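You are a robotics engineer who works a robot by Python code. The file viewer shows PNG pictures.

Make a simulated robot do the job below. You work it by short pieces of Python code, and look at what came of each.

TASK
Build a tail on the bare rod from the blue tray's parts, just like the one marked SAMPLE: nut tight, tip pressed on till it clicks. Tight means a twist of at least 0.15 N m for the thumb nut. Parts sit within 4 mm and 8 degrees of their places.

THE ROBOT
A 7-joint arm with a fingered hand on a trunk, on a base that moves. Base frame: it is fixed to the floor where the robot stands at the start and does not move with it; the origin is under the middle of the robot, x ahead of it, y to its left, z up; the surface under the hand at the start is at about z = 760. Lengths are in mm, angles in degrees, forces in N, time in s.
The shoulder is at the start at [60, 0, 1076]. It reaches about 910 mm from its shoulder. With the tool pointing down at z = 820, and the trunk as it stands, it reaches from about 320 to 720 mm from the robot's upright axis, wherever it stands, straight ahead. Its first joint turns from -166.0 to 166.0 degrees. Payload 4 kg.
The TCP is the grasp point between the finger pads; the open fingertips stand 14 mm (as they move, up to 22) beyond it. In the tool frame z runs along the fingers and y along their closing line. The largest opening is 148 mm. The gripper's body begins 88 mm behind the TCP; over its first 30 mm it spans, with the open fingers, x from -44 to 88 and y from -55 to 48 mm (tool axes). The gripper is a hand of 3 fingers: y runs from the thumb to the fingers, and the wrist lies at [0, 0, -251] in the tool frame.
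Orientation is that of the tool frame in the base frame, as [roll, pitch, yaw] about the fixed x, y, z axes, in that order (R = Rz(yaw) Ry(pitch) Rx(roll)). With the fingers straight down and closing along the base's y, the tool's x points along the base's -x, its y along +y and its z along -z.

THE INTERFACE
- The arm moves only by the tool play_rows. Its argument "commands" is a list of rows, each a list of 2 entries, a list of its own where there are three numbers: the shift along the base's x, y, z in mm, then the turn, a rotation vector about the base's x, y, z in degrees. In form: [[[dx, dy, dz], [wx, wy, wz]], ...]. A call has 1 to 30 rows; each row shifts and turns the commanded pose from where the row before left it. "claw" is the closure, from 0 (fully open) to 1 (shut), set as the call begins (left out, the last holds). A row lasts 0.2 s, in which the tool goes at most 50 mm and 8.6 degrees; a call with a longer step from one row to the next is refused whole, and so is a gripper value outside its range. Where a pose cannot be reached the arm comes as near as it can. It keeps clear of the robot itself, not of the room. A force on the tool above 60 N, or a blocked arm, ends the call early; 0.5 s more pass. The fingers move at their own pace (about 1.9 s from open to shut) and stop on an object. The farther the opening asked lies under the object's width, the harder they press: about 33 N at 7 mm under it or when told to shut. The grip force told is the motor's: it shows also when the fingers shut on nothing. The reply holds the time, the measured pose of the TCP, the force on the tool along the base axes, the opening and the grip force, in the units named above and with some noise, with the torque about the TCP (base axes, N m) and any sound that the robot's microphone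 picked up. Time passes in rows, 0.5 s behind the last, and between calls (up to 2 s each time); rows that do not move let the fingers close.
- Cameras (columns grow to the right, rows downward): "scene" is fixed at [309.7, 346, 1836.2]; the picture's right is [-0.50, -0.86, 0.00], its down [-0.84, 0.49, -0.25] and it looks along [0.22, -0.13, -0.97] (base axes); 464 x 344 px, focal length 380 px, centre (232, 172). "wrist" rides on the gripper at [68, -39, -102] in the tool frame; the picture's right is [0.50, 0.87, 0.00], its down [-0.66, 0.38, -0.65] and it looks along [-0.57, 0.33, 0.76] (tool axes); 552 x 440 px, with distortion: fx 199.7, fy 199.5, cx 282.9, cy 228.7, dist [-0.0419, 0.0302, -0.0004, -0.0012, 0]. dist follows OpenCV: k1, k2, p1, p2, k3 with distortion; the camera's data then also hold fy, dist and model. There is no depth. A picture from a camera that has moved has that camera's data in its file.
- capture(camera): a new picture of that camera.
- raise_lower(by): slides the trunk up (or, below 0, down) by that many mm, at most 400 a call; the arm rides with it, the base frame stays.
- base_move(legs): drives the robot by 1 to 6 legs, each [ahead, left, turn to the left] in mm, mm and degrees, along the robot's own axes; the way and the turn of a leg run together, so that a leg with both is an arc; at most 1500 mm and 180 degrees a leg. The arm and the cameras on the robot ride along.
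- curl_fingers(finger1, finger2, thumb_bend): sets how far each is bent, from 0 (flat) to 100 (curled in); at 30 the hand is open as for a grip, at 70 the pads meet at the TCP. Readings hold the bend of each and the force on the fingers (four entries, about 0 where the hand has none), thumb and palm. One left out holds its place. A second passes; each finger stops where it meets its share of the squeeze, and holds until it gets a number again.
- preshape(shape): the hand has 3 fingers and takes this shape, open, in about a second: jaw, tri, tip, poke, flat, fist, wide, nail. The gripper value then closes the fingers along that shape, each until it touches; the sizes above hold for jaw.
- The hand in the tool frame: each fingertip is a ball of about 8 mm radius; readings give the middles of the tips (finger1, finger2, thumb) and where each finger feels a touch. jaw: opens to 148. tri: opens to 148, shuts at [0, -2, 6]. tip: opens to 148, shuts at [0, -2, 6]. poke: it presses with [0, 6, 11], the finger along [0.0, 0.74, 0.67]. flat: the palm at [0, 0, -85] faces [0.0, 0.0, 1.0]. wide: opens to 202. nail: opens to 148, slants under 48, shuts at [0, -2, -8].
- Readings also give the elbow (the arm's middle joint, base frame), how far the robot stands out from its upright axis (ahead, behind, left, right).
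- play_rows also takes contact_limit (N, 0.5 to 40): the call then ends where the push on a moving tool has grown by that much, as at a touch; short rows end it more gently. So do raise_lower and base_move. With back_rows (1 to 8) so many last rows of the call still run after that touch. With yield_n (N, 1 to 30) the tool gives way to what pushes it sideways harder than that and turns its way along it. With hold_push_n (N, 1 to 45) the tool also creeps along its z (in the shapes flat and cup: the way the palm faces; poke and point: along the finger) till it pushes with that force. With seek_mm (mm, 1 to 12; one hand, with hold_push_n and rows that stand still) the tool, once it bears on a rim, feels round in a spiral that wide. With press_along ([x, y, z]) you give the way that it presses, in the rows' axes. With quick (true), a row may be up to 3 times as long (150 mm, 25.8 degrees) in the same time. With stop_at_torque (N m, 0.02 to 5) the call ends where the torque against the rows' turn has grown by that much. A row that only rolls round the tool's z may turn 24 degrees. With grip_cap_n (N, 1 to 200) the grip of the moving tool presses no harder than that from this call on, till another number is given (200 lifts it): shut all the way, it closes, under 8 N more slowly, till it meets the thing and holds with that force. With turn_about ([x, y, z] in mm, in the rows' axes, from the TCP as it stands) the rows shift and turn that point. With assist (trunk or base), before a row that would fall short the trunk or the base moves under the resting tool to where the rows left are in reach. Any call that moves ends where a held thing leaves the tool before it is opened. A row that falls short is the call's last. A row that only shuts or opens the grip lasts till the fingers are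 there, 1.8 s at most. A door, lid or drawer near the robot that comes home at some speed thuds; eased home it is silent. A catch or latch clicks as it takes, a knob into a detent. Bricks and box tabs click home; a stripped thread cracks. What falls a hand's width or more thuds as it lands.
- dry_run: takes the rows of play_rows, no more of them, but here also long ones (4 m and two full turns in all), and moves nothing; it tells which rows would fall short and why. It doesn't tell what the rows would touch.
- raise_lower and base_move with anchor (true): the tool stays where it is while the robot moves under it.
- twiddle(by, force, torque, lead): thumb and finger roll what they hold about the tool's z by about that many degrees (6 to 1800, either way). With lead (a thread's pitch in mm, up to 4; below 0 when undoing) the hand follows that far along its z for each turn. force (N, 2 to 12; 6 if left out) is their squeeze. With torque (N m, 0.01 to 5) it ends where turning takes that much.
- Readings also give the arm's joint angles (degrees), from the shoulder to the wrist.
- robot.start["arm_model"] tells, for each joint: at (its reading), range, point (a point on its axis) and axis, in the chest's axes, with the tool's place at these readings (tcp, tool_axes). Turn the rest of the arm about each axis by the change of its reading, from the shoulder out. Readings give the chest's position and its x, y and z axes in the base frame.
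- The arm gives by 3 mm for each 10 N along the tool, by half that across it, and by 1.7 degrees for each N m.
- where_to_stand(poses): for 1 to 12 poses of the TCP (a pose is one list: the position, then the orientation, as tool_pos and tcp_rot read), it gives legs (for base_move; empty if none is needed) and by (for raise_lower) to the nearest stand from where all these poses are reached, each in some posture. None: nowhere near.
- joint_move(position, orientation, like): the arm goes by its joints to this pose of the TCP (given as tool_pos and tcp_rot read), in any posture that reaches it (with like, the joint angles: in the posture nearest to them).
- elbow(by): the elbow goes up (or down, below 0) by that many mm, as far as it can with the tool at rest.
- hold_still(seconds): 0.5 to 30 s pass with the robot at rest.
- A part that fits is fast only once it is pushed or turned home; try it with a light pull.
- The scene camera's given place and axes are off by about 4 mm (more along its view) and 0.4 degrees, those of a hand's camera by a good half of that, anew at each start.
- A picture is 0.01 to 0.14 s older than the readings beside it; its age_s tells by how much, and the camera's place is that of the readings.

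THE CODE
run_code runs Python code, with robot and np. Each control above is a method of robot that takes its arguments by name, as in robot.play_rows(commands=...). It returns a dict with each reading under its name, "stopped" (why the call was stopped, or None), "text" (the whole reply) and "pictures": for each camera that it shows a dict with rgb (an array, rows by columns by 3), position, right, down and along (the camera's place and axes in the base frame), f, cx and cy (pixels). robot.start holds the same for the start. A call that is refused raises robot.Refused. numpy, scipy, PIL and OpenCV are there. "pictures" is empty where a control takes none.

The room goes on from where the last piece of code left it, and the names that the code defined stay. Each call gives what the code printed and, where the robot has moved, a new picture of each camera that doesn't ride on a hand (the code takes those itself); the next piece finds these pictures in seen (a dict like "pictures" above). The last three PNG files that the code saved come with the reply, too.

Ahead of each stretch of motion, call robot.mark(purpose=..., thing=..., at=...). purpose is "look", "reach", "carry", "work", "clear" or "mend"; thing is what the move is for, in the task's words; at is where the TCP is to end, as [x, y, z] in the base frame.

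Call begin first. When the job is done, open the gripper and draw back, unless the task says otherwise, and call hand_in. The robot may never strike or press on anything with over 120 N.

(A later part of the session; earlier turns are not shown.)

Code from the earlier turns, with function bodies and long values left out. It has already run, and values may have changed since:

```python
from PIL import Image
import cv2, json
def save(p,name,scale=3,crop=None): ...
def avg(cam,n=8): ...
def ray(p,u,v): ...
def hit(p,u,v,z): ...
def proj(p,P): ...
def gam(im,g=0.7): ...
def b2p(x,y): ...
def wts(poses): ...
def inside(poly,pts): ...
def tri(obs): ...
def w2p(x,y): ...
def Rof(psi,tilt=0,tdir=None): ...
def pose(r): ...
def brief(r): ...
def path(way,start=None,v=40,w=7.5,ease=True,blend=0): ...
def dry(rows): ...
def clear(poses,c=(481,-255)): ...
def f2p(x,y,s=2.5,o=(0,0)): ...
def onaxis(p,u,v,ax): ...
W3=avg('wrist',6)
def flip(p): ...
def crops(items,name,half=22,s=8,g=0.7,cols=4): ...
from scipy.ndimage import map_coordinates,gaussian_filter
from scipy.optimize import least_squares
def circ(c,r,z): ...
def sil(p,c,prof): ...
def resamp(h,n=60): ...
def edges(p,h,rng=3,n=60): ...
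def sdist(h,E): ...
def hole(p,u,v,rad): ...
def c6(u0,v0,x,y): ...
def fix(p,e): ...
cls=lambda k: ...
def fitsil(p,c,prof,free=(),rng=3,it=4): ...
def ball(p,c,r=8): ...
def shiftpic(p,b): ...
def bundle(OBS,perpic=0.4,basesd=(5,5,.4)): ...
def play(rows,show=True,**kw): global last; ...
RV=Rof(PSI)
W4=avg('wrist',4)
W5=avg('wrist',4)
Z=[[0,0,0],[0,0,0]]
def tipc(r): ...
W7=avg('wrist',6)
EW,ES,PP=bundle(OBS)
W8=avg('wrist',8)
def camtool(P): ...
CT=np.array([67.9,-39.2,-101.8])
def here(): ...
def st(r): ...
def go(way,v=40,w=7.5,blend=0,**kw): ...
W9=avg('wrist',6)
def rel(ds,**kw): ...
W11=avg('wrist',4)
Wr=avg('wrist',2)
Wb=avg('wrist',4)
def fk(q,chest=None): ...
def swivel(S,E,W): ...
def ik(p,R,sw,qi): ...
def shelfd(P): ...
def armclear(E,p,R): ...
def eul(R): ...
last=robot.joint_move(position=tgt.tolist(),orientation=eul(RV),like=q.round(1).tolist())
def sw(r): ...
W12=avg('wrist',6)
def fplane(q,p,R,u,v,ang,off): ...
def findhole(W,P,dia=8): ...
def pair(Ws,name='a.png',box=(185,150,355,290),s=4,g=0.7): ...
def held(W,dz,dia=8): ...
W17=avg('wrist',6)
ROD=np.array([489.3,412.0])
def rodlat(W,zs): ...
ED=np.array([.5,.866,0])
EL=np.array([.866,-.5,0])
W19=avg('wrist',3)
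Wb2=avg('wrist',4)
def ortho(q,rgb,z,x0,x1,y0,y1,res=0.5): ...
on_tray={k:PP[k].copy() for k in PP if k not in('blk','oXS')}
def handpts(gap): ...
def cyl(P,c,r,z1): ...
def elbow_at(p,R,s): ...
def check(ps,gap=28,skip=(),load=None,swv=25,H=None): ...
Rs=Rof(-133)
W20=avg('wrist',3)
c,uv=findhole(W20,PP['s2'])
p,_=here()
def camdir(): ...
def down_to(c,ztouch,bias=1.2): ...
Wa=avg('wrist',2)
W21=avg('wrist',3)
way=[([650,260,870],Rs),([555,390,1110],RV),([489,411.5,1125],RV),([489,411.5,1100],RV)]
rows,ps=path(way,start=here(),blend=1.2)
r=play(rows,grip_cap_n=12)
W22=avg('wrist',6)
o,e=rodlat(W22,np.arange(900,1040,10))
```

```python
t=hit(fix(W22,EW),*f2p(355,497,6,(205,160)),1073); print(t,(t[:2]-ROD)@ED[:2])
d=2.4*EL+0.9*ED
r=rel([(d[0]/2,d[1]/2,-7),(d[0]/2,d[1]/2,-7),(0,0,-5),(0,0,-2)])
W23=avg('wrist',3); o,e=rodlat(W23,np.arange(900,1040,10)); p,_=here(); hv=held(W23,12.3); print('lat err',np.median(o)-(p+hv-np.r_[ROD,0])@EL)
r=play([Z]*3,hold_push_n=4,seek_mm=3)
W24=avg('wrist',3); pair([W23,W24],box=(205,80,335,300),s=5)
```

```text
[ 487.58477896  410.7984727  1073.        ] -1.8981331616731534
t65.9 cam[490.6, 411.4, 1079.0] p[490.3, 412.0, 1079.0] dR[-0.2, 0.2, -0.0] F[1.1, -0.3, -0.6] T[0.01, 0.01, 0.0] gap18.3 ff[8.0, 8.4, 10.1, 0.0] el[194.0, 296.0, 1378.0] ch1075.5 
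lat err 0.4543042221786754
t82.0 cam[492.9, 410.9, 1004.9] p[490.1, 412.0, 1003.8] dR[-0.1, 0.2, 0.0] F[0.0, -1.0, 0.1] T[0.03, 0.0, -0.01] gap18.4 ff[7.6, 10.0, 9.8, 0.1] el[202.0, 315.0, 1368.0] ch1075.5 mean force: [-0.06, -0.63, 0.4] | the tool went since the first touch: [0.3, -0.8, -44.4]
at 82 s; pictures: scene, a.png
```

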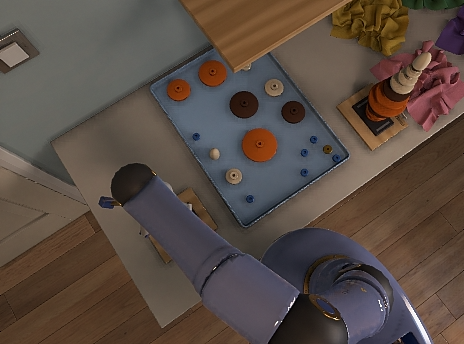

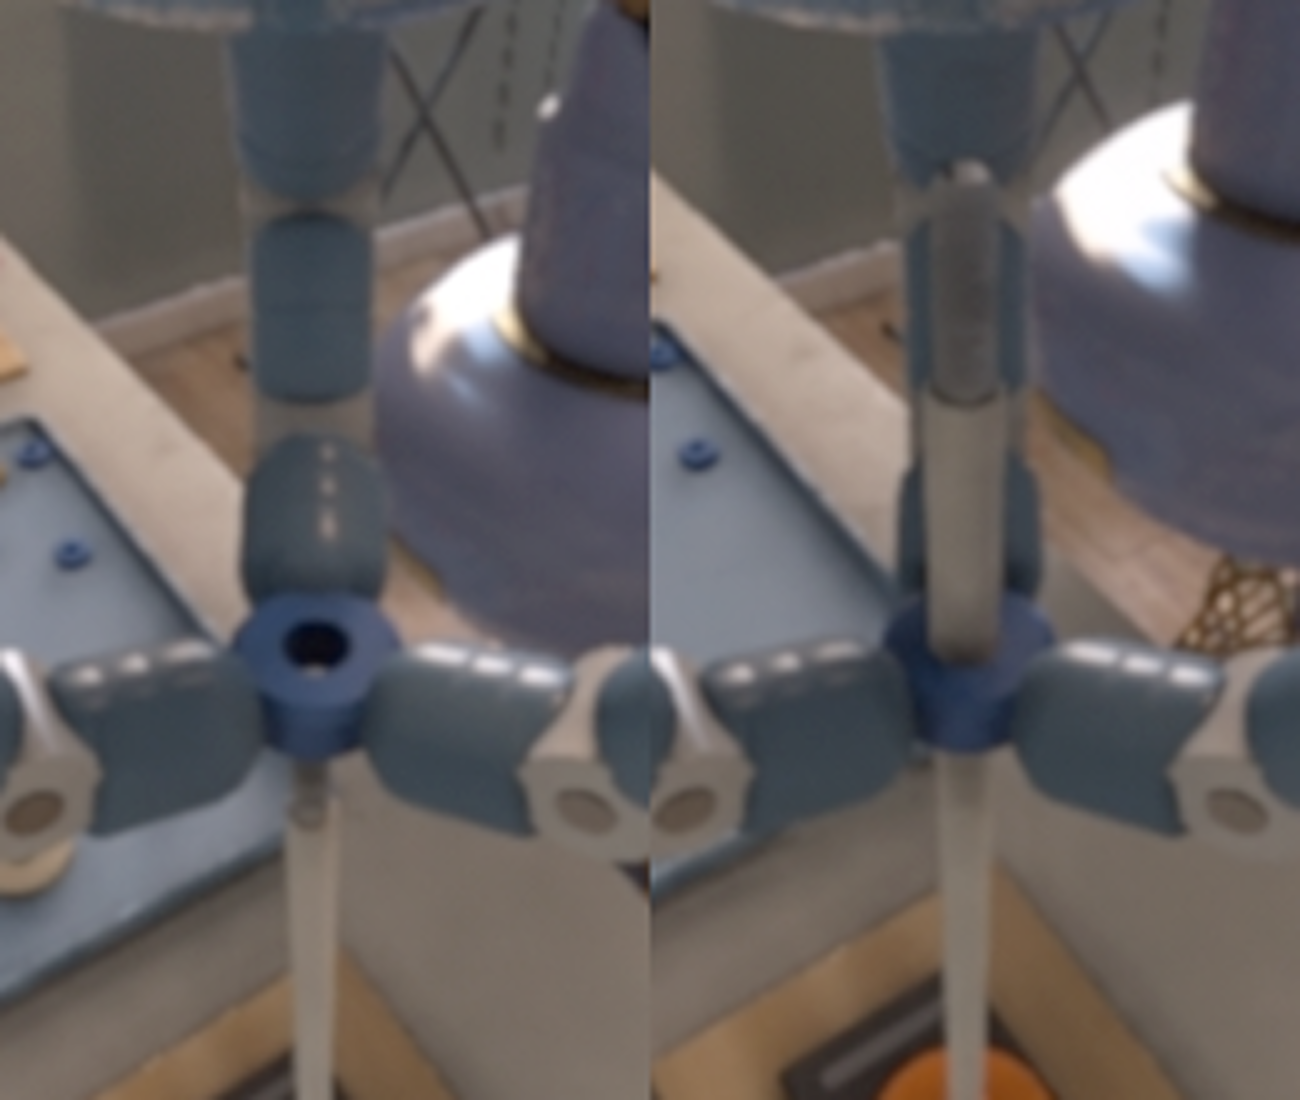

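```python
robot.mark(purpose='clear',thing='blue spacer',at=[490,411,1095])
r=play([Z],claw=0.805)
r=go([([490,411,1095],RV)],v=35)
Wb3=avg('wrist',4); pair([Wb3],'b.png',box=(205,200,335,360),s=4)
Image.fromarray(np.hstack([cv2.resize(gam(flip(W12))[0:200,400:552],None,fx=5,fy=5,interpolation=cv2.INTER_CUBIC),cv2.resize(gam(flip(W4))[60:260,400:552],None,fx=5,fy=5,interpolation=cv2.INTER_CUBIC)])).save('a.png')
q4=fix(W4,EW);q12=fix(W12,EW)
for z in(740,760,780,800,820):
    print(z,[hit(q12,*f2p(x,y),z)[:2].round().tolist() for x,y in[(1150,185),(1200,220),(1300,247),(1378,257)]],[hit(q4,*f2p(x,y),z)[:2].round().tolist() for x,y in[(1125,297),(1190,372),(1280,428),(1378,472)]])
print('table edge',[hit(q4,*f2p(x,y),761)[:2].round().tolist() for x,y in[(720,310),(1140,582),(1378,715)]])
```

```text
t83.5 cam[492.9, 411.1, 1004.9] p[490.1, 412.2, 1003.8] dR[-0.1, 0.2, 0.0] F[-0.1, 0.2, 0.1] T[0.02, -0.01, -0.02] gap27.5 ff[0.0, 0.0, 0.0, 0.0] el[202.0, 315.0, 1368.0] ch1075.5 mean force: [-0.09, -0.47, -0.03] | heard: thud
t84.7 cam[489.8, 409.3, 1094.1] p[490.8, 409.1, 1095.1] dR[0.1, -0.2, -0.1] F[0.4, -0.1, 0.2] T[-0.04, 0.0, 0.0] gap28.3 ff[0.0, 0.0, 0.1, 0.0] el[194.0, 281.0, 1386.0] ch1075.5 
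740 [[-74.0, -27.0], [13.0, 66.0], [35.0, 151.0], [28.0, 194.0]] [[44.0, 30.0], [109.0, 99.0], [129.0, 145.0], [136.0, 178.0]]
760 [[20.0, 8.0], [97.0, 91.0], [117.0, 167.0], [111.0, 205.0]] [[101.0, 48.0], [158.0, 108.0], [176.0, 148.0], [181.0, 176.0]]
780 [[114.0, 44.0], [182.0, 116.0], [199.0, 182.0], [193.0, 216.0]] [[159.0, 66.0], [207.0, 117.0], [222.0, 151.0], [227.0, 175.0]]
800 [[207.0, 79.0], [266.0, 141.0], [281.0, 198.0], [276.0, 227.0]] [[217.0, 84.0], [256.0, 126.0], [268.0, 154.0], [272.0, 173.0]]
820 [[301.0, 114.0], [350.0, 166.0], [363.0, 214.0], [359.0, 238.0]] [[274.0, 102.0], [304.0, 135.0], [314.0, 156.0], [317.0, 172.0]]
table edge [[317.0, -56.0], [305.0, 164.0], [299.0, 212.0]]
at 85 s; pictures: scene, b.png, a.png
```

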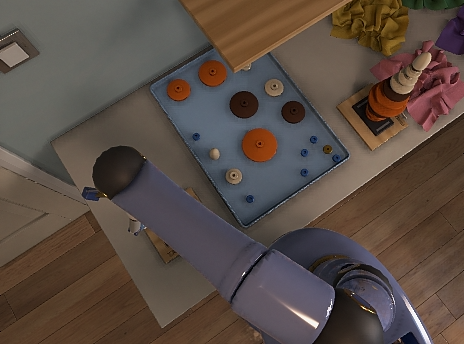

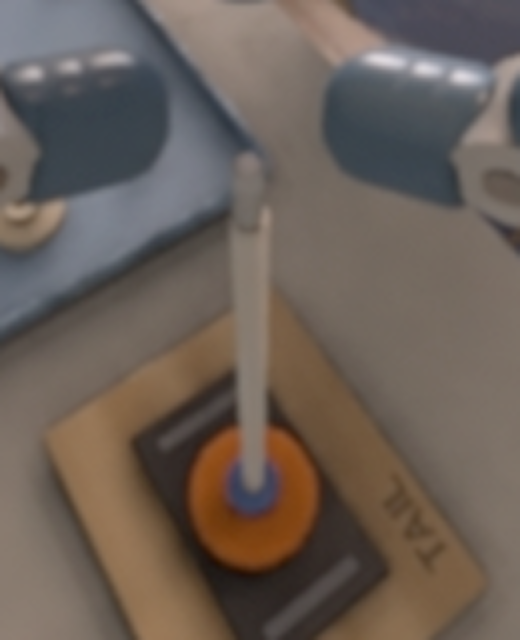

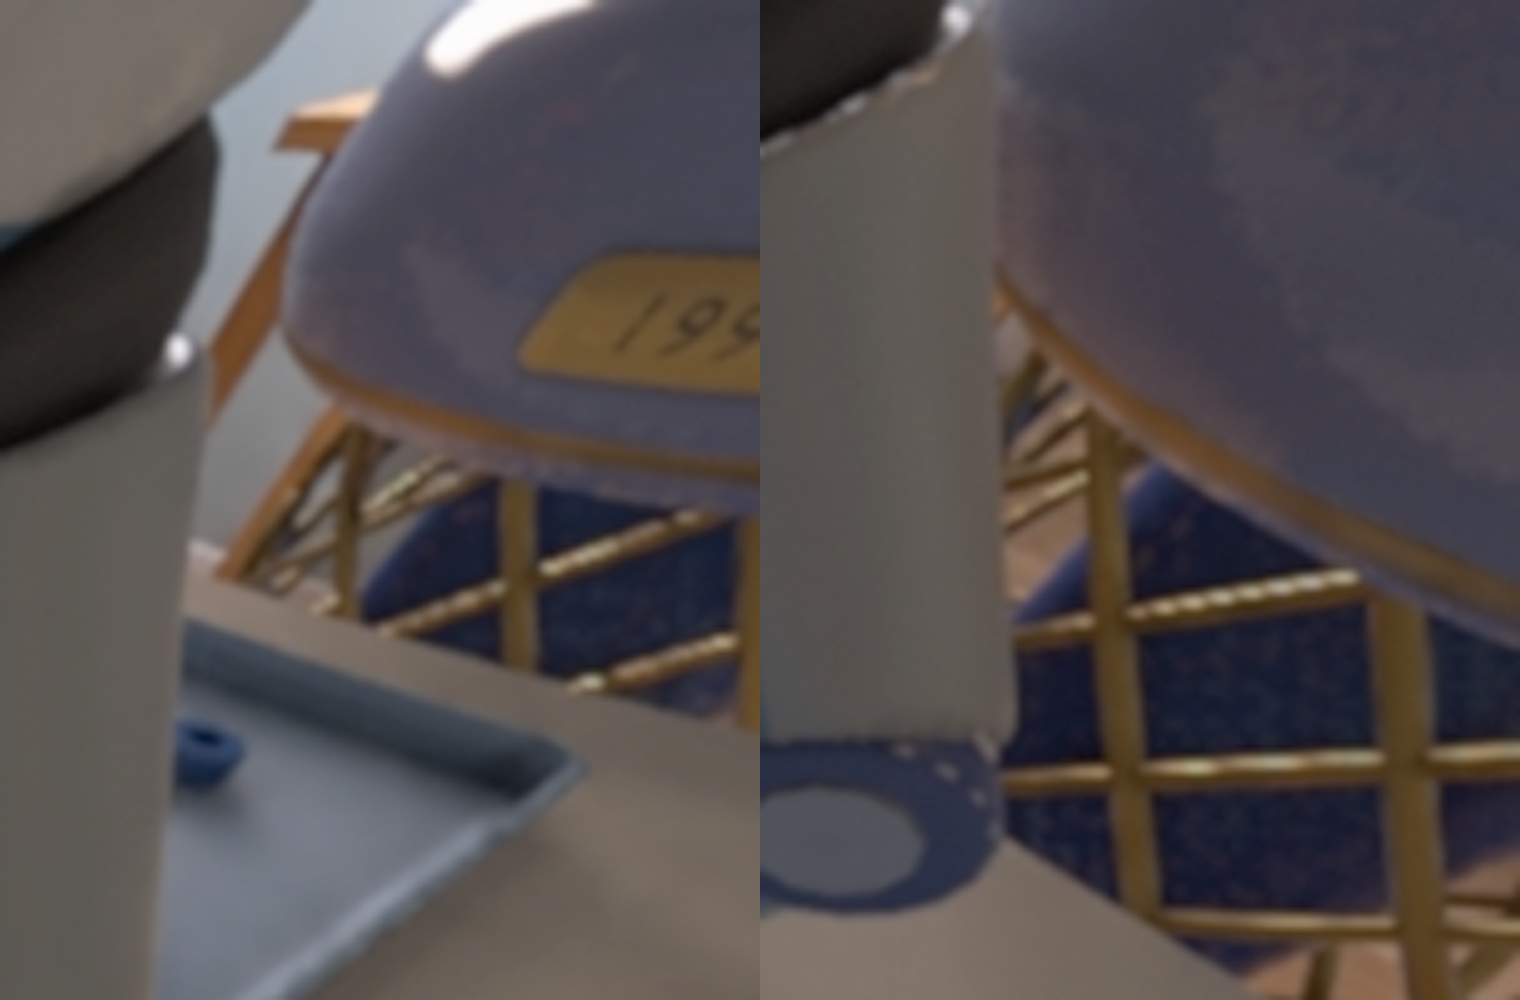

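```python
def tang(q,u,v,c=(84,157)):
    P,t=onaxis(q,u,v,np.array(c,float)); return P.round(),round(np.hypot(*(P[:2]-c)))
for x,y in[(335,430),(290,500),(245,578),(285,315),(350,440),(345,610)]: print(tang(q12,*f2p(x,y,5,(400,0))))
# lattice nodes seen in both W3 and W4
A=np.hstack([cv2.resize(gam(flip(W))[y0:y0+170,400:552],None,fx=4,fy=4,interpolation=cv2.INTER_CUBIC) for W,y0 in((W3,150),(W4,110),(W5,90))])
Image.fromarray(A).save('a.png')
save(gam(flip(W7)),'b.png',7,(270,150,400,320))
```

```text
(array([113.,  71., 762.]), 91)
(array([112.,  73., 734.]), 89)
(array([110.,  76., 698.]), 85)
(array([134.,  32., 801.]), 134)
(array([109.,  78., 759.]), 83)
(array([ 94., 118., 693.]), 40)
at 85 s; pictures: a.png, b.png
```

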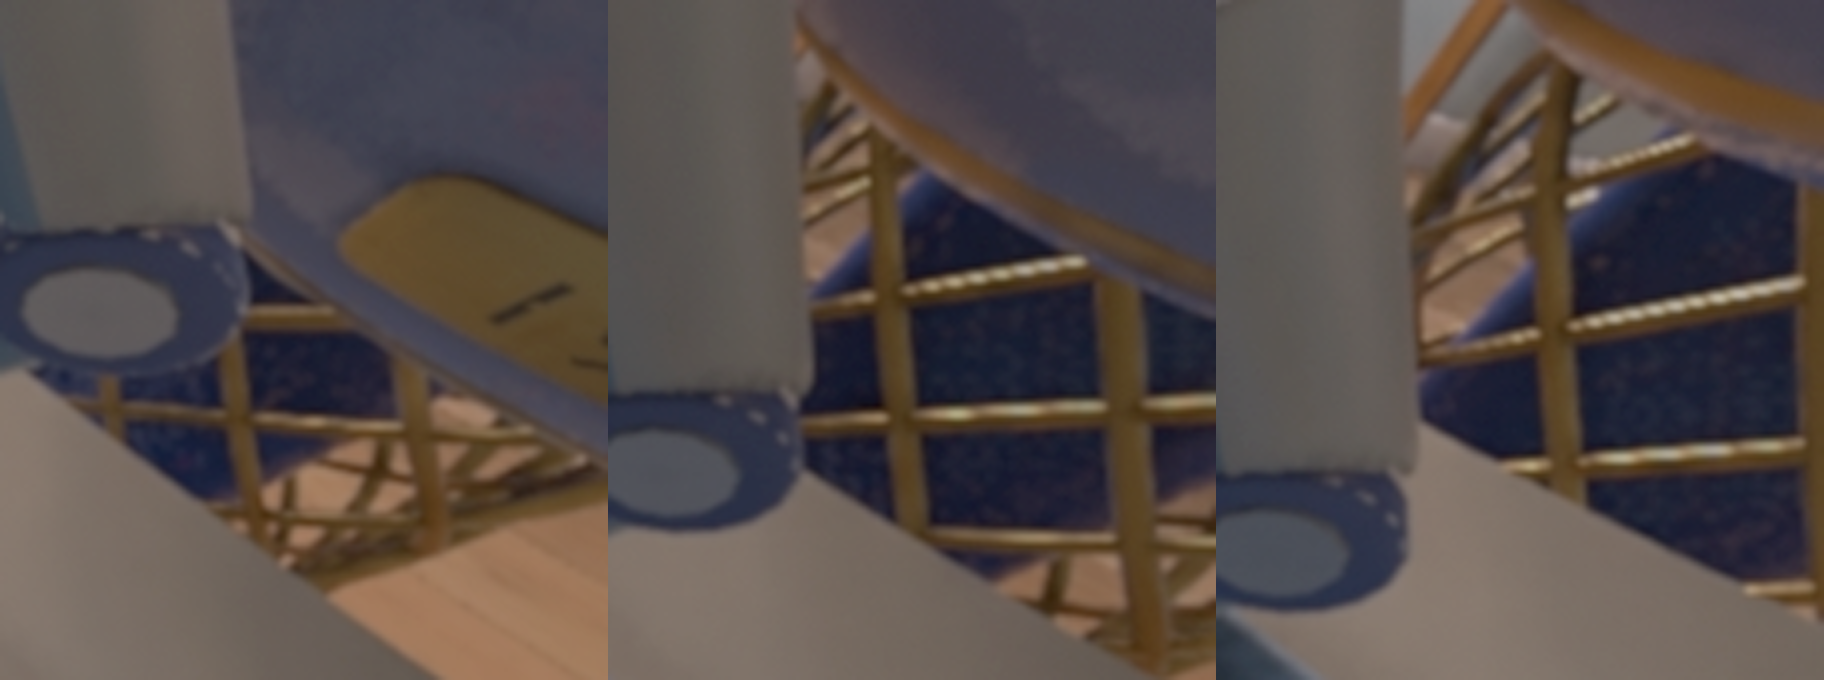

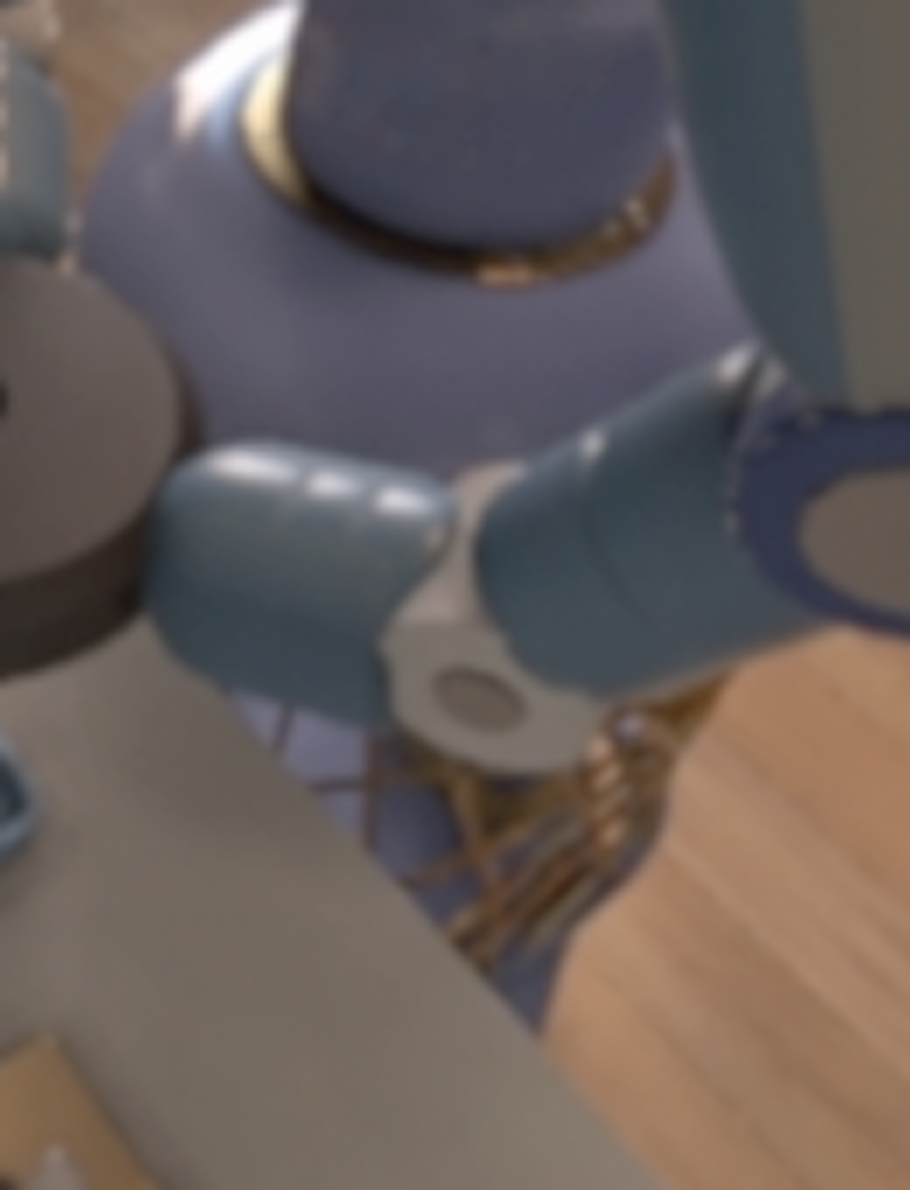

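```python
for k in('s7','s5','s6'):
    c=PP[k]; p,R=here()
    rows=[[[c[0]-62-p[0],c[1]-p[1],0],[0,0,0]],[[0,0,764-p[2]],[0,0,0]]]
    print(k,robot.dry_run(commands=rows)['text'])
ch=np.array(last['chest position'])+[62,0,0]
def plan_at(P,s,R=RV,chest=ch):
    global last
    keep=last; last=dict(last); last['chest position']=chest
    q,c=ik(np.array(P,float),R,s,np.array([-40,70,-50,60,50,70,45.])); E=fk(q)[2][3]; last=keep
    return q.round(),round(c,1),E.round(),armclear(E,np.array(P,float),R)
for k,z in(('oS',776),('oM',776),('bL',776),('cL',776),('cS',765)):
    for s in(35,70,90,110): print(k,s,*plan_at([*PP[k][:2],z],s))
```

```text
s7 would fall short: row 2 (row 2: joint 4 at its end (1 is at the shoulder); short by 138.0 mm and 0.0 degrees; the last pose is in reach with the trunk moved by 50.0 mm; with assist the robot looks for a place from which the rows are in reach)
fingertips at the last pose, as now bent (base frame): [[408.0, 202.0, 773.0], [375.0, 183.0, 773.0], [375.0, 221.0, 773.0]]
s5 every row is in reach
fingertips at the last pose, as now bent (base frame): [[394.0, 28.0, 773.0], [361.0, 9.0, 773.0], [361.0, 47.0, 773.0]]
s6 every row is in reach
fingertips at the last pose, as now bent (base frame): [[382.0, -76.0, 773.0], [349.0, -95.0, 773.0], [349.0, -57.0, 773.0]]
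oS 35 [-16.  79. -36.  39.  38.  70.  53.] 0.0 [ 535.  228. 1112.] 42.0
oS 70 [-23.  88. -70.  39.  73.  79.  46.] 0.0 [ 529.  256. 1076.] 50.0
oS 90 [-24.  94. -89.  39.  91.  86.  45.] 0.0 [ 527.  260. 1051.] 50.0
oS 110 [ -23.  101. -108.   39.  110.   93.   47.] 0.0 [ 526.  255. 1025.] 50.0
oM 35 [ -7.  78. -36.  42.  38.  68.  42.] 0.0 [ 541.  172. 1119.] -29.0
oM 70 [-14.  87. -70.  42.  73.  79.  34.] 0.0 [ 541.  203. 1079.] 1.0
oM 90 [-15.  94. -88.  42.  92.  86.  33.] 0.0 [ 540.  208. 1051.] 16.0
oM 110 [ -14.  101. -107.   42.  110.   93.   35.] 0.0 [ 537.  203. 1022.] 26.0
bL 35 [-18.  59. -42.  92.  50.  48.  16.] 0.0 [ 502.  227. 1224.] -30.0
bL 70 [-32.  80. -72.  92.  80.  72.   3.] 0.0 [ 506.  305. 1123.] -2.0
bL 90 [-35.  94. -86.  92.  94.  86.   3.] 0.0 [ 501.  319. 1050.] 20.0
bL 110 [ -34.  108. -100.   92.  108.  101.    5.] 0.0 [492. 307. 978.] 26.0
cL 35 [ -4.  62. -40.  84.  47.  52.   9.] 0.0 [ 518.  153. 1208.] -25.0
cL 70 [-17.  81. -71.  84.  79.  73.  -3.] 0.0 [ 536.  222. 1116.] -4.0
cL 90 [-20.  94. -87.  84.  94.  86.  -4.] 0.0 [ 534.  235. 1050.] 19.0
cL 110 [ -19.  107. -102.   84.  108.  100.   -2.] 0.0 [524. 226. 985.] 26.0
cS 35 [  2.  77. -36.  47.  39.  65.  30.] 0.0 [ 540.  125. 1125.] -26.0
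cS 70 [ -7.  87. -69.  47.  74.  77.  22.] 0.0 [ 545.  161. 1078.] -1.0
cS 90 [ -8.  95. -88.  47.  92.  85.  21.] 0.0 [ 543.  167. 1045.] 20.0
cS 110 [  -7.  103. -106.   47.  110.   93.   23.] 0.0 [ 538.  162. 1012.] 37.0
at 85 s; pictures: scene
```

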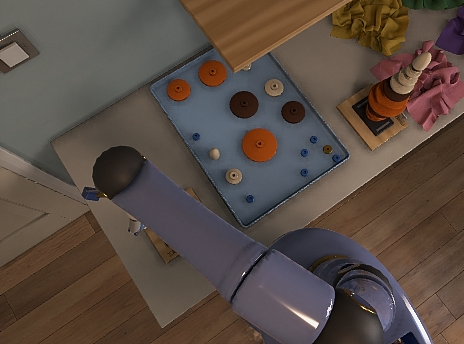

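```python
robot.mark(purpose='reach',thing='second orange disc',at=[848,214,776])
last=robot.base_move(legs=[[62,0,0]]); print(last['text'])
c=PP['oS']; way=[([700,360,950],RV),([830,250,825],RV),([c[0],c[1],797],RV)]
rows,ps=path(way,start=here(),blend=1); print(len(rows),check(ps,skip=('oS',),swv=35)); dry(rows)
```

```text
t: 85.9
tool_pos: [553.3, 409.7, 1095.8]
tcp_rot: [-180.0, -0.2, 29.8]
ft_force: [-0.9, 1.0, -0.5]
wrist_torque: [0.0, -0.02, -0.01]
finger_gap: 28.3
gripper_force: 0.0
shape: nail
bend: [68.0, 67.0, 56.0]
finger forces: [0.0, 0.0, 0.0, 0.1, 0.0, 0.0]
fingertips: [[19.0, 10.5, -8.0], [-19.1, 11.0, -7.5], [0.2, -22.5, -7.3]]
joint angles: [-82.6, 19.8, -58.7, 93.3, 17.4, 76.6, 81.4]
elbow: [251.9, 282.0, 1385.3]
trunk travel left (down, up): [-511.0, 79.0]
robot x, y, heading: [145.7, 156.1, 0.1]
stands out: [478.0, 323.0, 350.0, 295.0]
chest position: [147.0, 156.2, 1075.4]
chest axes: [[1.0, -0.0005, 0.0007], [0.0005, 1.0, -0.0001], [-0.0007, 0.0001, 1.0]]
14 {'shelf': 34, 'reach': 18}
DRY every row is in reach
fingertips at the last pose, as now bent (base frame): [[871.0, 214.0, 806.0], [838.0, 195.0, 806.0], [838.0, 233.0, 806.0]]
at 86 s; pictures: scene
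```

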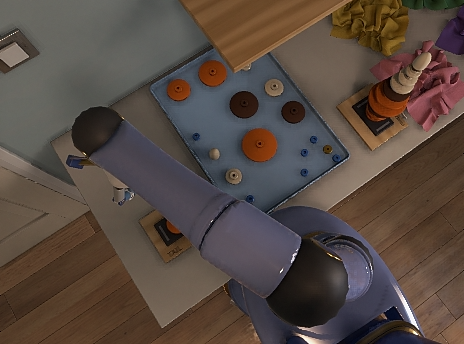

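```python
Rs=Rof(-95); way=[([700,360,950],RV),([825,250,825],Rs),([c[0],c[1],797],Rs)]
rows,ps=path(way,start=here(),blend=1); print(len(rows),check(ps,skip=('oS',),swv=10))
r=play(rows); print(sw(r),armclear(r['elbow'],*here()))
W25=avg('wrist',3); c,uv=findhole(W25,PP['oS']); p,_=here(); print(c,p)
crops([(W25,*uv,[uv])],'a.png',half=110,s=4,cols=1)
```

```text
13 {'shelf': 23, 'reach': 18, 'oM': 40}
t88.9 cam[849.0, 212.4, 799.1] p[849.0, 213.0, 800.4] dR[0.3, 0.2, 25.2] F[-0.4, -0.8, 0.0] T[0.01, 0.04, -0.01] gap28.3 ff[0.0, 0.0, 0.0, 0.0] el[534.0, 228.0, 1130.0] ch1076.8 
33 31.0
[848.1346954  214.19970138 783.89537177] [849.01050512 212.38134484 799.05981987]
at 89 s; pictures: scene, a.png
```

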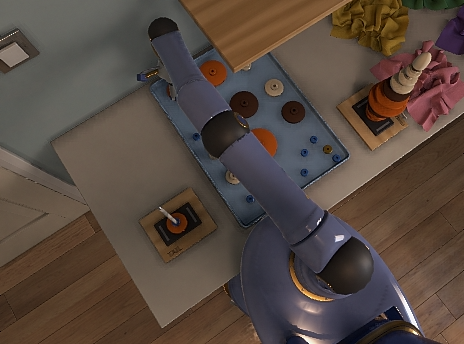

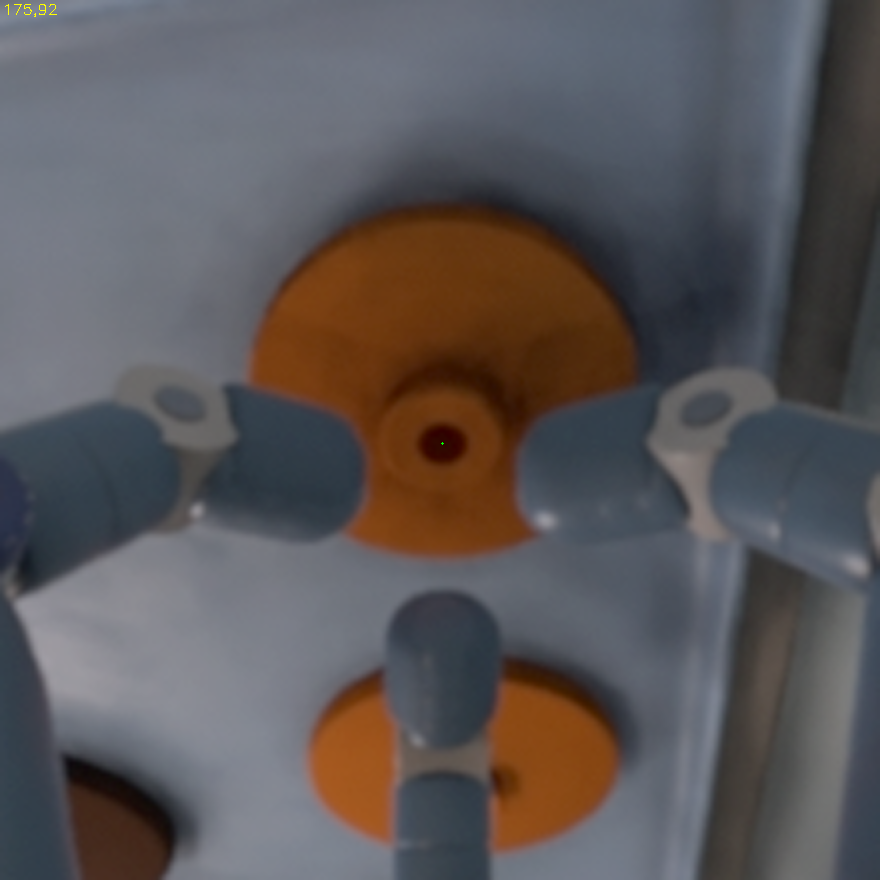

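```python
def grab(c,ztouch,cap=9,bias=0.6):
    r=down_to(c,ztouch,bias); z=here()[0][2]
    assert r['stopped'] and abs(z-ztouch)<3.5,('touch height',z)
    r=play([Z,Z],claw=1.0,grip_cap_n=cap,hold_push_n=2); print(tipc(r),r.get('touch')); return r
r=grab(c,775.5)
robot.mark(purpose='carry',thing='second orange disc',at=[489,411,1000])
r=rel([(0,0,6),(-1,3,9),(-5,10,10),(-10,14,9)])
W26=avg('wrist',3); pair([W26],box=(175,150,365,320),s=5); del on_tray['oS']
```

```text
t91.1 cam[849.6, 215.0, 775.4] p[849.0, 217.4, 776.0] dR[0.3, 0.1, 25.1] F[0.3, 0.5, 0.5] T[-0.02, 0.0, 0.01] gap29.1 ff[0.4, 0.5, 0.2, 0.0] el[536.0, 227.0, 1115.0] ch1076.8 stopped in row 9: the force on the tool changed by as much as was asked; the commanded pose now lies on the row's line, as far along as the tool got
t92.5 cam[847.9, 216.6, 774.1] p[849.4, 216.5, 774.5] dR[0.3, 0.2, 25.1] F[0.5, -0.3, 1.0] T[-0.02, 0.03, 0.01] gap18.3 ff[7.2, 6.9, 6.1, 0.1] el[535.0, 228.0, 1116.0] ch1076.8 mean force: [0.11, 0.42, 0.29]
(array([-0.04561856,  0.29536082, -9.16666667]), np.float64(15.708996355343277)) [[11.5, 4.2, -7.3], [-9.2, 4.9, -8.6], [1.7, -10.9, -8.6]]
t93.9 cam[832.7, 242.3, 810.0] p[832.9, 242.9, 809.0] dR[0.3, 0.1, 25.1] F[0.0, 0.4, -0.1] T[-0.01, -0.01, 0.0] gap18.0 ff[6.9, 7.1, 5.8, 0.0] el[520.0, 255.0, 1155.0] ch1076.8
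at 94 s; pictures: scene, a.png
```

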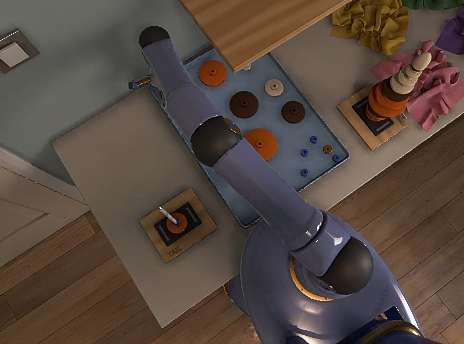

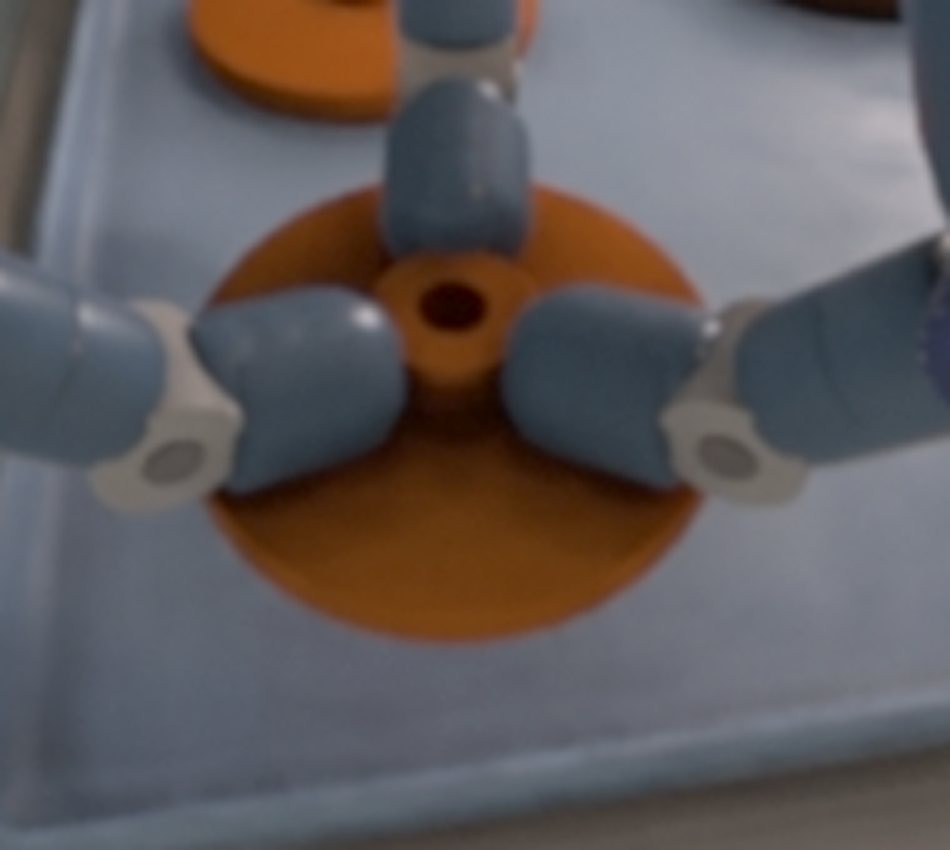

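```python
def orth(W,z=775,res=1.0,half=110):
    q=fix(W,EW); g=np.arange(-half,half,res); X,Y=np.meshgrid(g,g); uv=proj(q,np.c_[X.ravel()+ROD[0],Y.ravel()+ROD[1],np.full(X.size,z)]).astype(np.float32)
    im=cv2.remap(W['rgb'],uv[:,0].reshape(X.shape),uv[:,1].reshape(X.shape),cv2.INTER_CUBIC).astype(np.float32)
    return np.log(im+8),X,Y,uv.reshape(*X.shape,2)
def feat(I):
    I=cv2.GaussianBlur(I,(0,0),1.2); f=np.dstack([I.mean(2),2.5*(I[...,0]-I[...,2])]); return np.dstack([np.gradient(f,axis=0),np.gradient(f,axis=1)])
REF=feat(orth(Wb)[0])
def board(W,hide=None):
    I,X,Y,uv=orth(W); F=feat(I); dep=X*ED[0]+Y*ED[1]; lat=X*EL[0]+Y*EL[1]
    m=(np.hypot(X,Y)<100)&(np.linalg.norm(REF,axis=2)>0.03)
    # leave out the stack, and what the hand's load hides
    q=fix(W,EW); p,R=camtool(W); mask=np.zeros((440,552),np.uint8)
    cv2.fillPoly(mask,[sil(q,ROD,[(5,777),(5,1075)]).round().astype(np.int32)],1)
    for r_,z_ in STACK: cv2.fillPoly(mask,[sil(q,ROD,[(r_+2,z_-20),(r_+2,z_)]).round().astype(np.int32)],1)
    if hide: cv2.fillPoly(mask,[sil(q,p,[(hide+2,p[2]-12),(hide+2,p[2])]).round().astype(np.int32)],1)
    mask=cv2.dilate(mask,np.ones((7,7),np.uint8)); m&=mask[np.clip(uv[...,1],0,439).astype(int),np.clip(uv[...,0],0,551).astype(int)]==0
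    m&=~((abs(lat)<14)&(dep<0))&(np.hypot(X,Y)>28)
    j,i=np.nonzero(m)
    def res(x): return (np.stack([map_coordinates(F[...,k],[j+x[1],i+x[0]],order=1,mode='nearest') for k in range(4)],1)*x[2]-REF[j,i]).ravel()
    s=least_squares(res,[0.1,0.1,1.],loss='soft_l1',f_scale=.02,diff_step=None,jac='3-point'); d=s.x[:2]
    return round(d@EL[:2],2),round(d@ED[:2],2),len(j)
STACK=[(21,789),(27.5,809)]
for n,W,h in(('W8',W8,21),('W9',W9,21),('W11',W11,21),('Wr',Wr,21),('Wb',Wb,0),('W17',W17,28),('W19',W19,28),('Wb2',Wb2,0),('W22',W22,11),('W23',W23,11),('W24',W24,11),('Wb3',Wb3,0)):
    p,_=camtool(W); b=board(W,h); print(n,b,'rodlat',np.median(rodlat(W,np.arange(860,min(p[2]-70,1030),8))[0]).round(2),'tcp lat,dep',((p[:2]-ROD)@EL[:2]).round(2),((p[:2]-ROD)@ED[:2]).round(2))
way=[([730,320,910],RV),([580,400,1115],RV),([489,411,1130],RV),([489,411,1103],RV)]
rows,ps=path(way,start=here(),blend=1.2); print(len(rows),check(ps,gap=19,load=(36,12)))
r=play(rows,grip_cap_n=12); print(sw(r))
W27=avg('wrist',6); pair([W27],box=(205,160,335,360),s=5)
p,_=camtool(W27); print(board(W27,36),rodlat(W27,np.arange(850,960,10))[0].round(1),held(W27,10.4),RV@tipc(r)[0],((p[:2]-ROD)@EL[:2]).round(2),((p[:2]-ROD)@ED[:2]).round(2))
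```

```text
W8 (np.float64(0.67), np.float64(-0.41), 12756) rodlat -0.25 tcp lat,dep 2.0 -1.89
W9 (np.float64(1.84), np.float64(0.09), 12815) rodlat 1.2 tcp lat,dep 2.26 -0.39
W11 (np.float64(0.77), np.float64(0.91), 12697) rodlat 0.05 tcp lat,dep -0.47 1.41
Wr (np.float64(0.55), np.float64(0.48), 12392) rodlat -0.15 tcp lat,dep -0.8 1.27
Wb (np.float64(-0.0), np.float64(-0.0), 12745) rodlat -0.38 tcp lat,dep -0.87 0.81
W17 (np.float64(-1.09), np.float64(-0.23), 12705) rodlat -1.85 tcp lat,dep -0.65 -0.04
W19 (np.float64(1.08), np.float64(-1.12), 11951) rodlat -0.05 tcp lat,dep 0.54 -2.24
Wb2 (np.float64(0.76), np.float64(-1.06), 12747) rodlat -0.35 tcp lat,dep -0.83 -0.1
W22 (np.float64(0.06), np.float64(-0.71), 12683) rodlat -0.9 tcp lat,dep -1.62 -1.04
W23 (np.float64(0.63), np.float64(-0.04), 12778) rodlat -0.45 tcp lat,dep 1.37 0.14
W24 (np.float64(2.35), np.float64(0.87), 12960) rodlat 1.25 tcp lat,dep 3.68 0.85
Wb3 (np.float64(1.31), np.float64(-0.67), 12743) rodlat 0.25 tcp lat,dep 1.8 -2.12
15 {'rod': 17, 'reach': 31}
t97.3 cam[487.5, 410.4, 1101.3] p[485.3, 411.6, 1100.7] dR[-0.0, -0.0, -0.2] F[0.0, -0.3, 0.9] T[0.02, 0.04, -0.01] gap18.0 ff[9.5, 8.3, 9.0, 0.0] el[232.0, 216.0, 1409.0] ch1076.6 
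6
(np.float64(1.84), np.float64(-0.64), 12127) [0.5 0.5 0.8 0.6 0.7 0.8 0.9 0.8 0.9 0.9 0.9] [-0.72275292  0.48716183 10.4       ] [ 0.10817358 -0.27859926  9.16666667] -0.75 -2.34
at 97 s; pictures: scene, a.png
```

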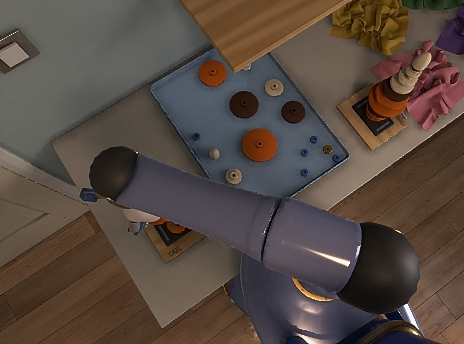

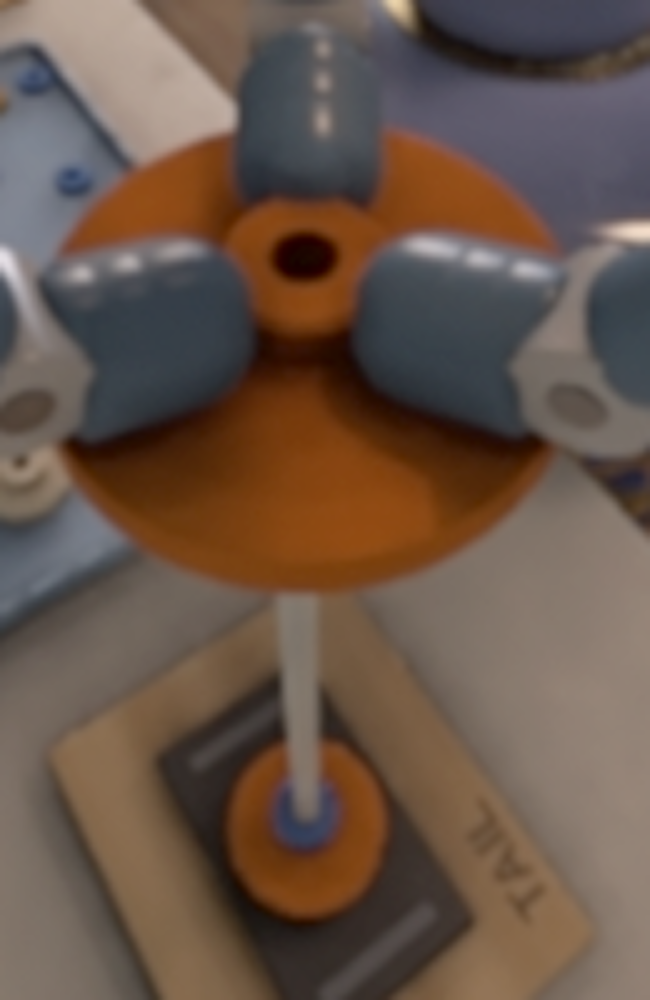

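```python
def offs(kind,rad,W=None,hv=None):
    W=avg('wrist',4) if W is None else W; p,_=camtool(W); b=board(W,rad)
    if hv is None: hv=held(W,10.4 if kind=='disc' else 12.3)
    K=0.5 if kind=='disc' else -0.7
    el=(p+hv)[:2]@EL[:2]-ROD@EL[:2]-(b[0]-0.95); ed=(p+hv)[:2]@ED[:2]-ROD@ED[:2]-b[1]-K
    print('  hole off the rod: side %.1f depth %.1f (z %.1f)'%(el,ed,p[2])); return -(el*EL+ed*ED),hv,W
d,hv,W=offs('disc',36,W27)
r=rel([(d[0]/2,d[1]/2,-5),(d[0]/2,d[1]/2,-5),(0,0,-2)])
d,hv,W=offs('disc',36,hv=hv)
r=rel([(d[0],d[1],-3)]+[(0,0,-5)]*17,contact_limit=3.5,yield_n=1.5)
d,_,W=offs('disc',36,hv=hv); pair([W],box=(205,100,335,320),s=5)
```

```text
hole off the rod: side -2.5 depth -2.1 (z 1101.3)
t98.2 cam[489.4, 412.0, 1089.6] p[491.0, 413.3, 1091.2] dR[-0.0, 0.1, -0.2] F[0.0, -0.1, 0.0] T[-0.02, 0.0, 0.03] gap18.4 ff[9.5, 8.4, 9.0, 0.0] el[237.0, 221.0, 1407.0] ch1076.5 
  hole off the rod: side 0.3 depth 0.9 (z 1089.6)
t100.1 cam[490.3, 412.6, 1061.9] p[489.6, 413.2, 1063.1] dR[-0.1, 0.1, -0.1] F[-0.8, -0.6, 0.5] T[0.02, 0.0, -0.03] gap19.5 ff[9.7, 9.2, 9.3, 0.0] el[235.0, 228.0, 1406.0] ch1076.4 stopped in row 8: the force on the tool changed by as much as was asked; the commanded pose now lies on the row's line, as far along as the tool got
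  hole off the rod: side -0.1 depth 0.8 (z 1061.9)
at 100 s; pictures: scene, a.png
```

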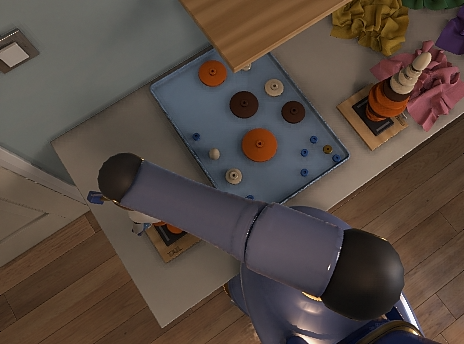

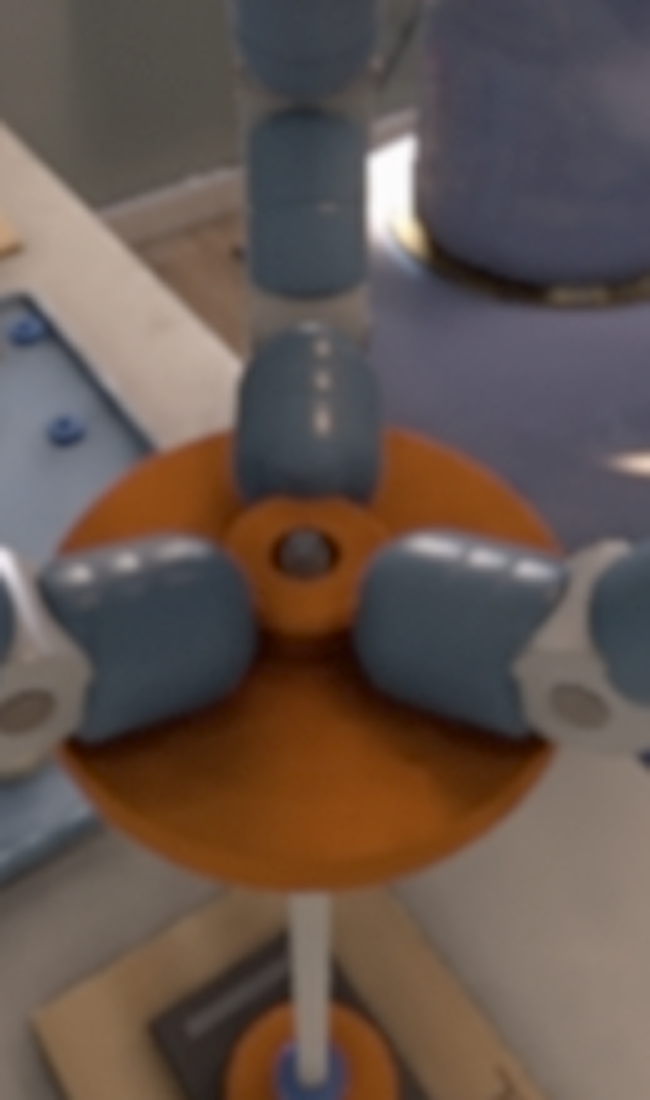

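```python
def slide(d,zend=1001,lim=4):
    h=here()[0][2]-zend; n=max(int(round((h-5)/5)),0)
    return rel([(d[0],d[1],0),(0,0,-2),(0,0,-3)]+[(0,0,-(h-5)/n)]*n,contact_limit=lim,yield_n=1.5)
r=slide(d*1.2)
d,_,W=offs('disc',36,hv=hv); pair([W],box=(205,80,335,320),s=4)
```

```text
t103.4 cam[490.6, 411.1, 1001.3] p[488.4, 411.5, 1001.2] dR[-0.1, 0.0, -0.1] F[-0.5, -1.4, 0.8] T[-0.02, -0.01, -0.02] gap19.4 ff[9.6, 9.1, 8.8, 0.0] el[243.0, 259.0, 1395.0] ch1076.5 
  hole off the rod: side -0.3 depth -0.4 (z 1001.3)
at 103 s; pictures: scene, a.png
```

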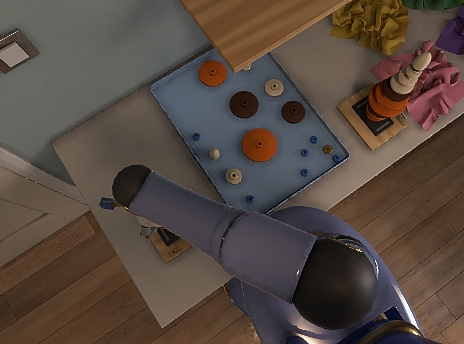

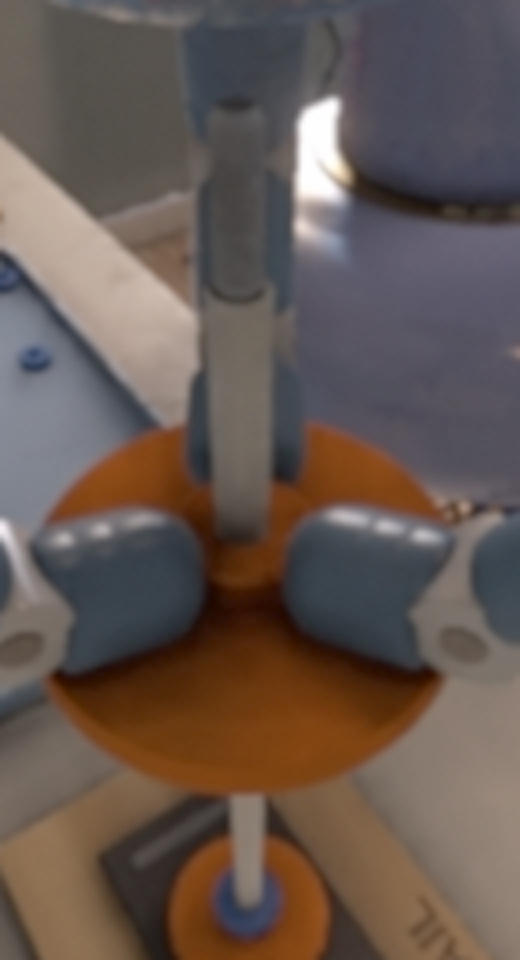

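```python
def letgo(thing,claw=0.805):
    p,_=here(); robot.mark(purpose='clear',thing=thing,at=[round(p[0]),round(p[1]),1095])
    r=play([Z],claw=claw); W=avg('wrist',2); return W
def leave(way,thing,at,skip,swv=20,gap=28,run=True,**kw):
    p,R=here(); up=[(np.array([p[0],p[1],1098]),R)]
    rows,ps=path(up+way,start=(p,R),blend=0.6); ck=check(ps,gap=gap,skip=skip,swv=swv); print(len(rows),ck)
    assert min(ck.values(),default=99)>3
    if run:
        robot.mark(purpose='reach',thing=thing,at=[round(float(a)) for a in at]); r=play(rows,**kw); print('swivel',sw(r),'shelf',armclear(r['elbow'],*here()))
def look(k,dia=8,half=90,name='a.png'):
    W=avg('wrist',3); c,uv=findhole(W,on_tray[k],dia); p,_=here(); print(k,c.round(1),'hand',p.round(1))
    crops([(W,*uv,[uv])],name,half=half,s=4,cols=1); return c,W
Wl=letgo('second orange disc'); pair([Wl],'b.png',box=(205,200,335,380),s=4); STACK.append((35.5,839))
Rs=Rof(-87.5); c=PP['s1']
leave([([550,395,1095],RV),([680,290,860],Rs),([c[0],c[1]+4,805],Rs),([c[0],c[1]-1,787],Rs)],'blue spacer',[c[0],c[1],765],('s1',),claw=0.82)
c,W28=look('s1',half=130)
```

```text
t104.7 cam[490.6, 411.2, 1001.4] p[488.5, 411.7, 1001.4] dR[-0.1, 0.0, -0.1] F[0.5, 0.9, 0.2] T[0.0, 0.0, -0.01] gap27.7 ff[0.0, 0.1, 0.0, 0.1] el[243.0, 259.0, 1395.0] ch1076.5 mean force: [-0.06, -0.1, 0.1] | heard: thud
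15 {'rod': 2, 'egg': 25}
Traceback (most recent call last):
  File "code58", line 16, in <module>
    leave([([550,395,1095],RV),([680,290,860],Rs),([c[0],c[1]+4,805],Rs),([c[0],c[1]-1,787],Rs)],'blue spacer',[c[0],c[1],765],('s1',),claw=0.82)
    ~~~~~^^^^^^^^^^^^^^^^^^^^^^^^^^^^^^^^^^^^^^^^^^^^^^^^^^^^^^^^^^^^^^^^^^^^^^^^^^^^^^^^^^^^^^^^^^^^^^^^^^^^^^^^^^^^^^^^^^^^^^^^^^^^^^^^^^^^^^^^
  File "code58", line 8, in leave
    assert min(ck.values(),default=99)>3
           ^^^^^^^^^^^^^^^^^^^^^^^^^^^^^
AssertionError
at 105 s; pictures: scene, b.png
```

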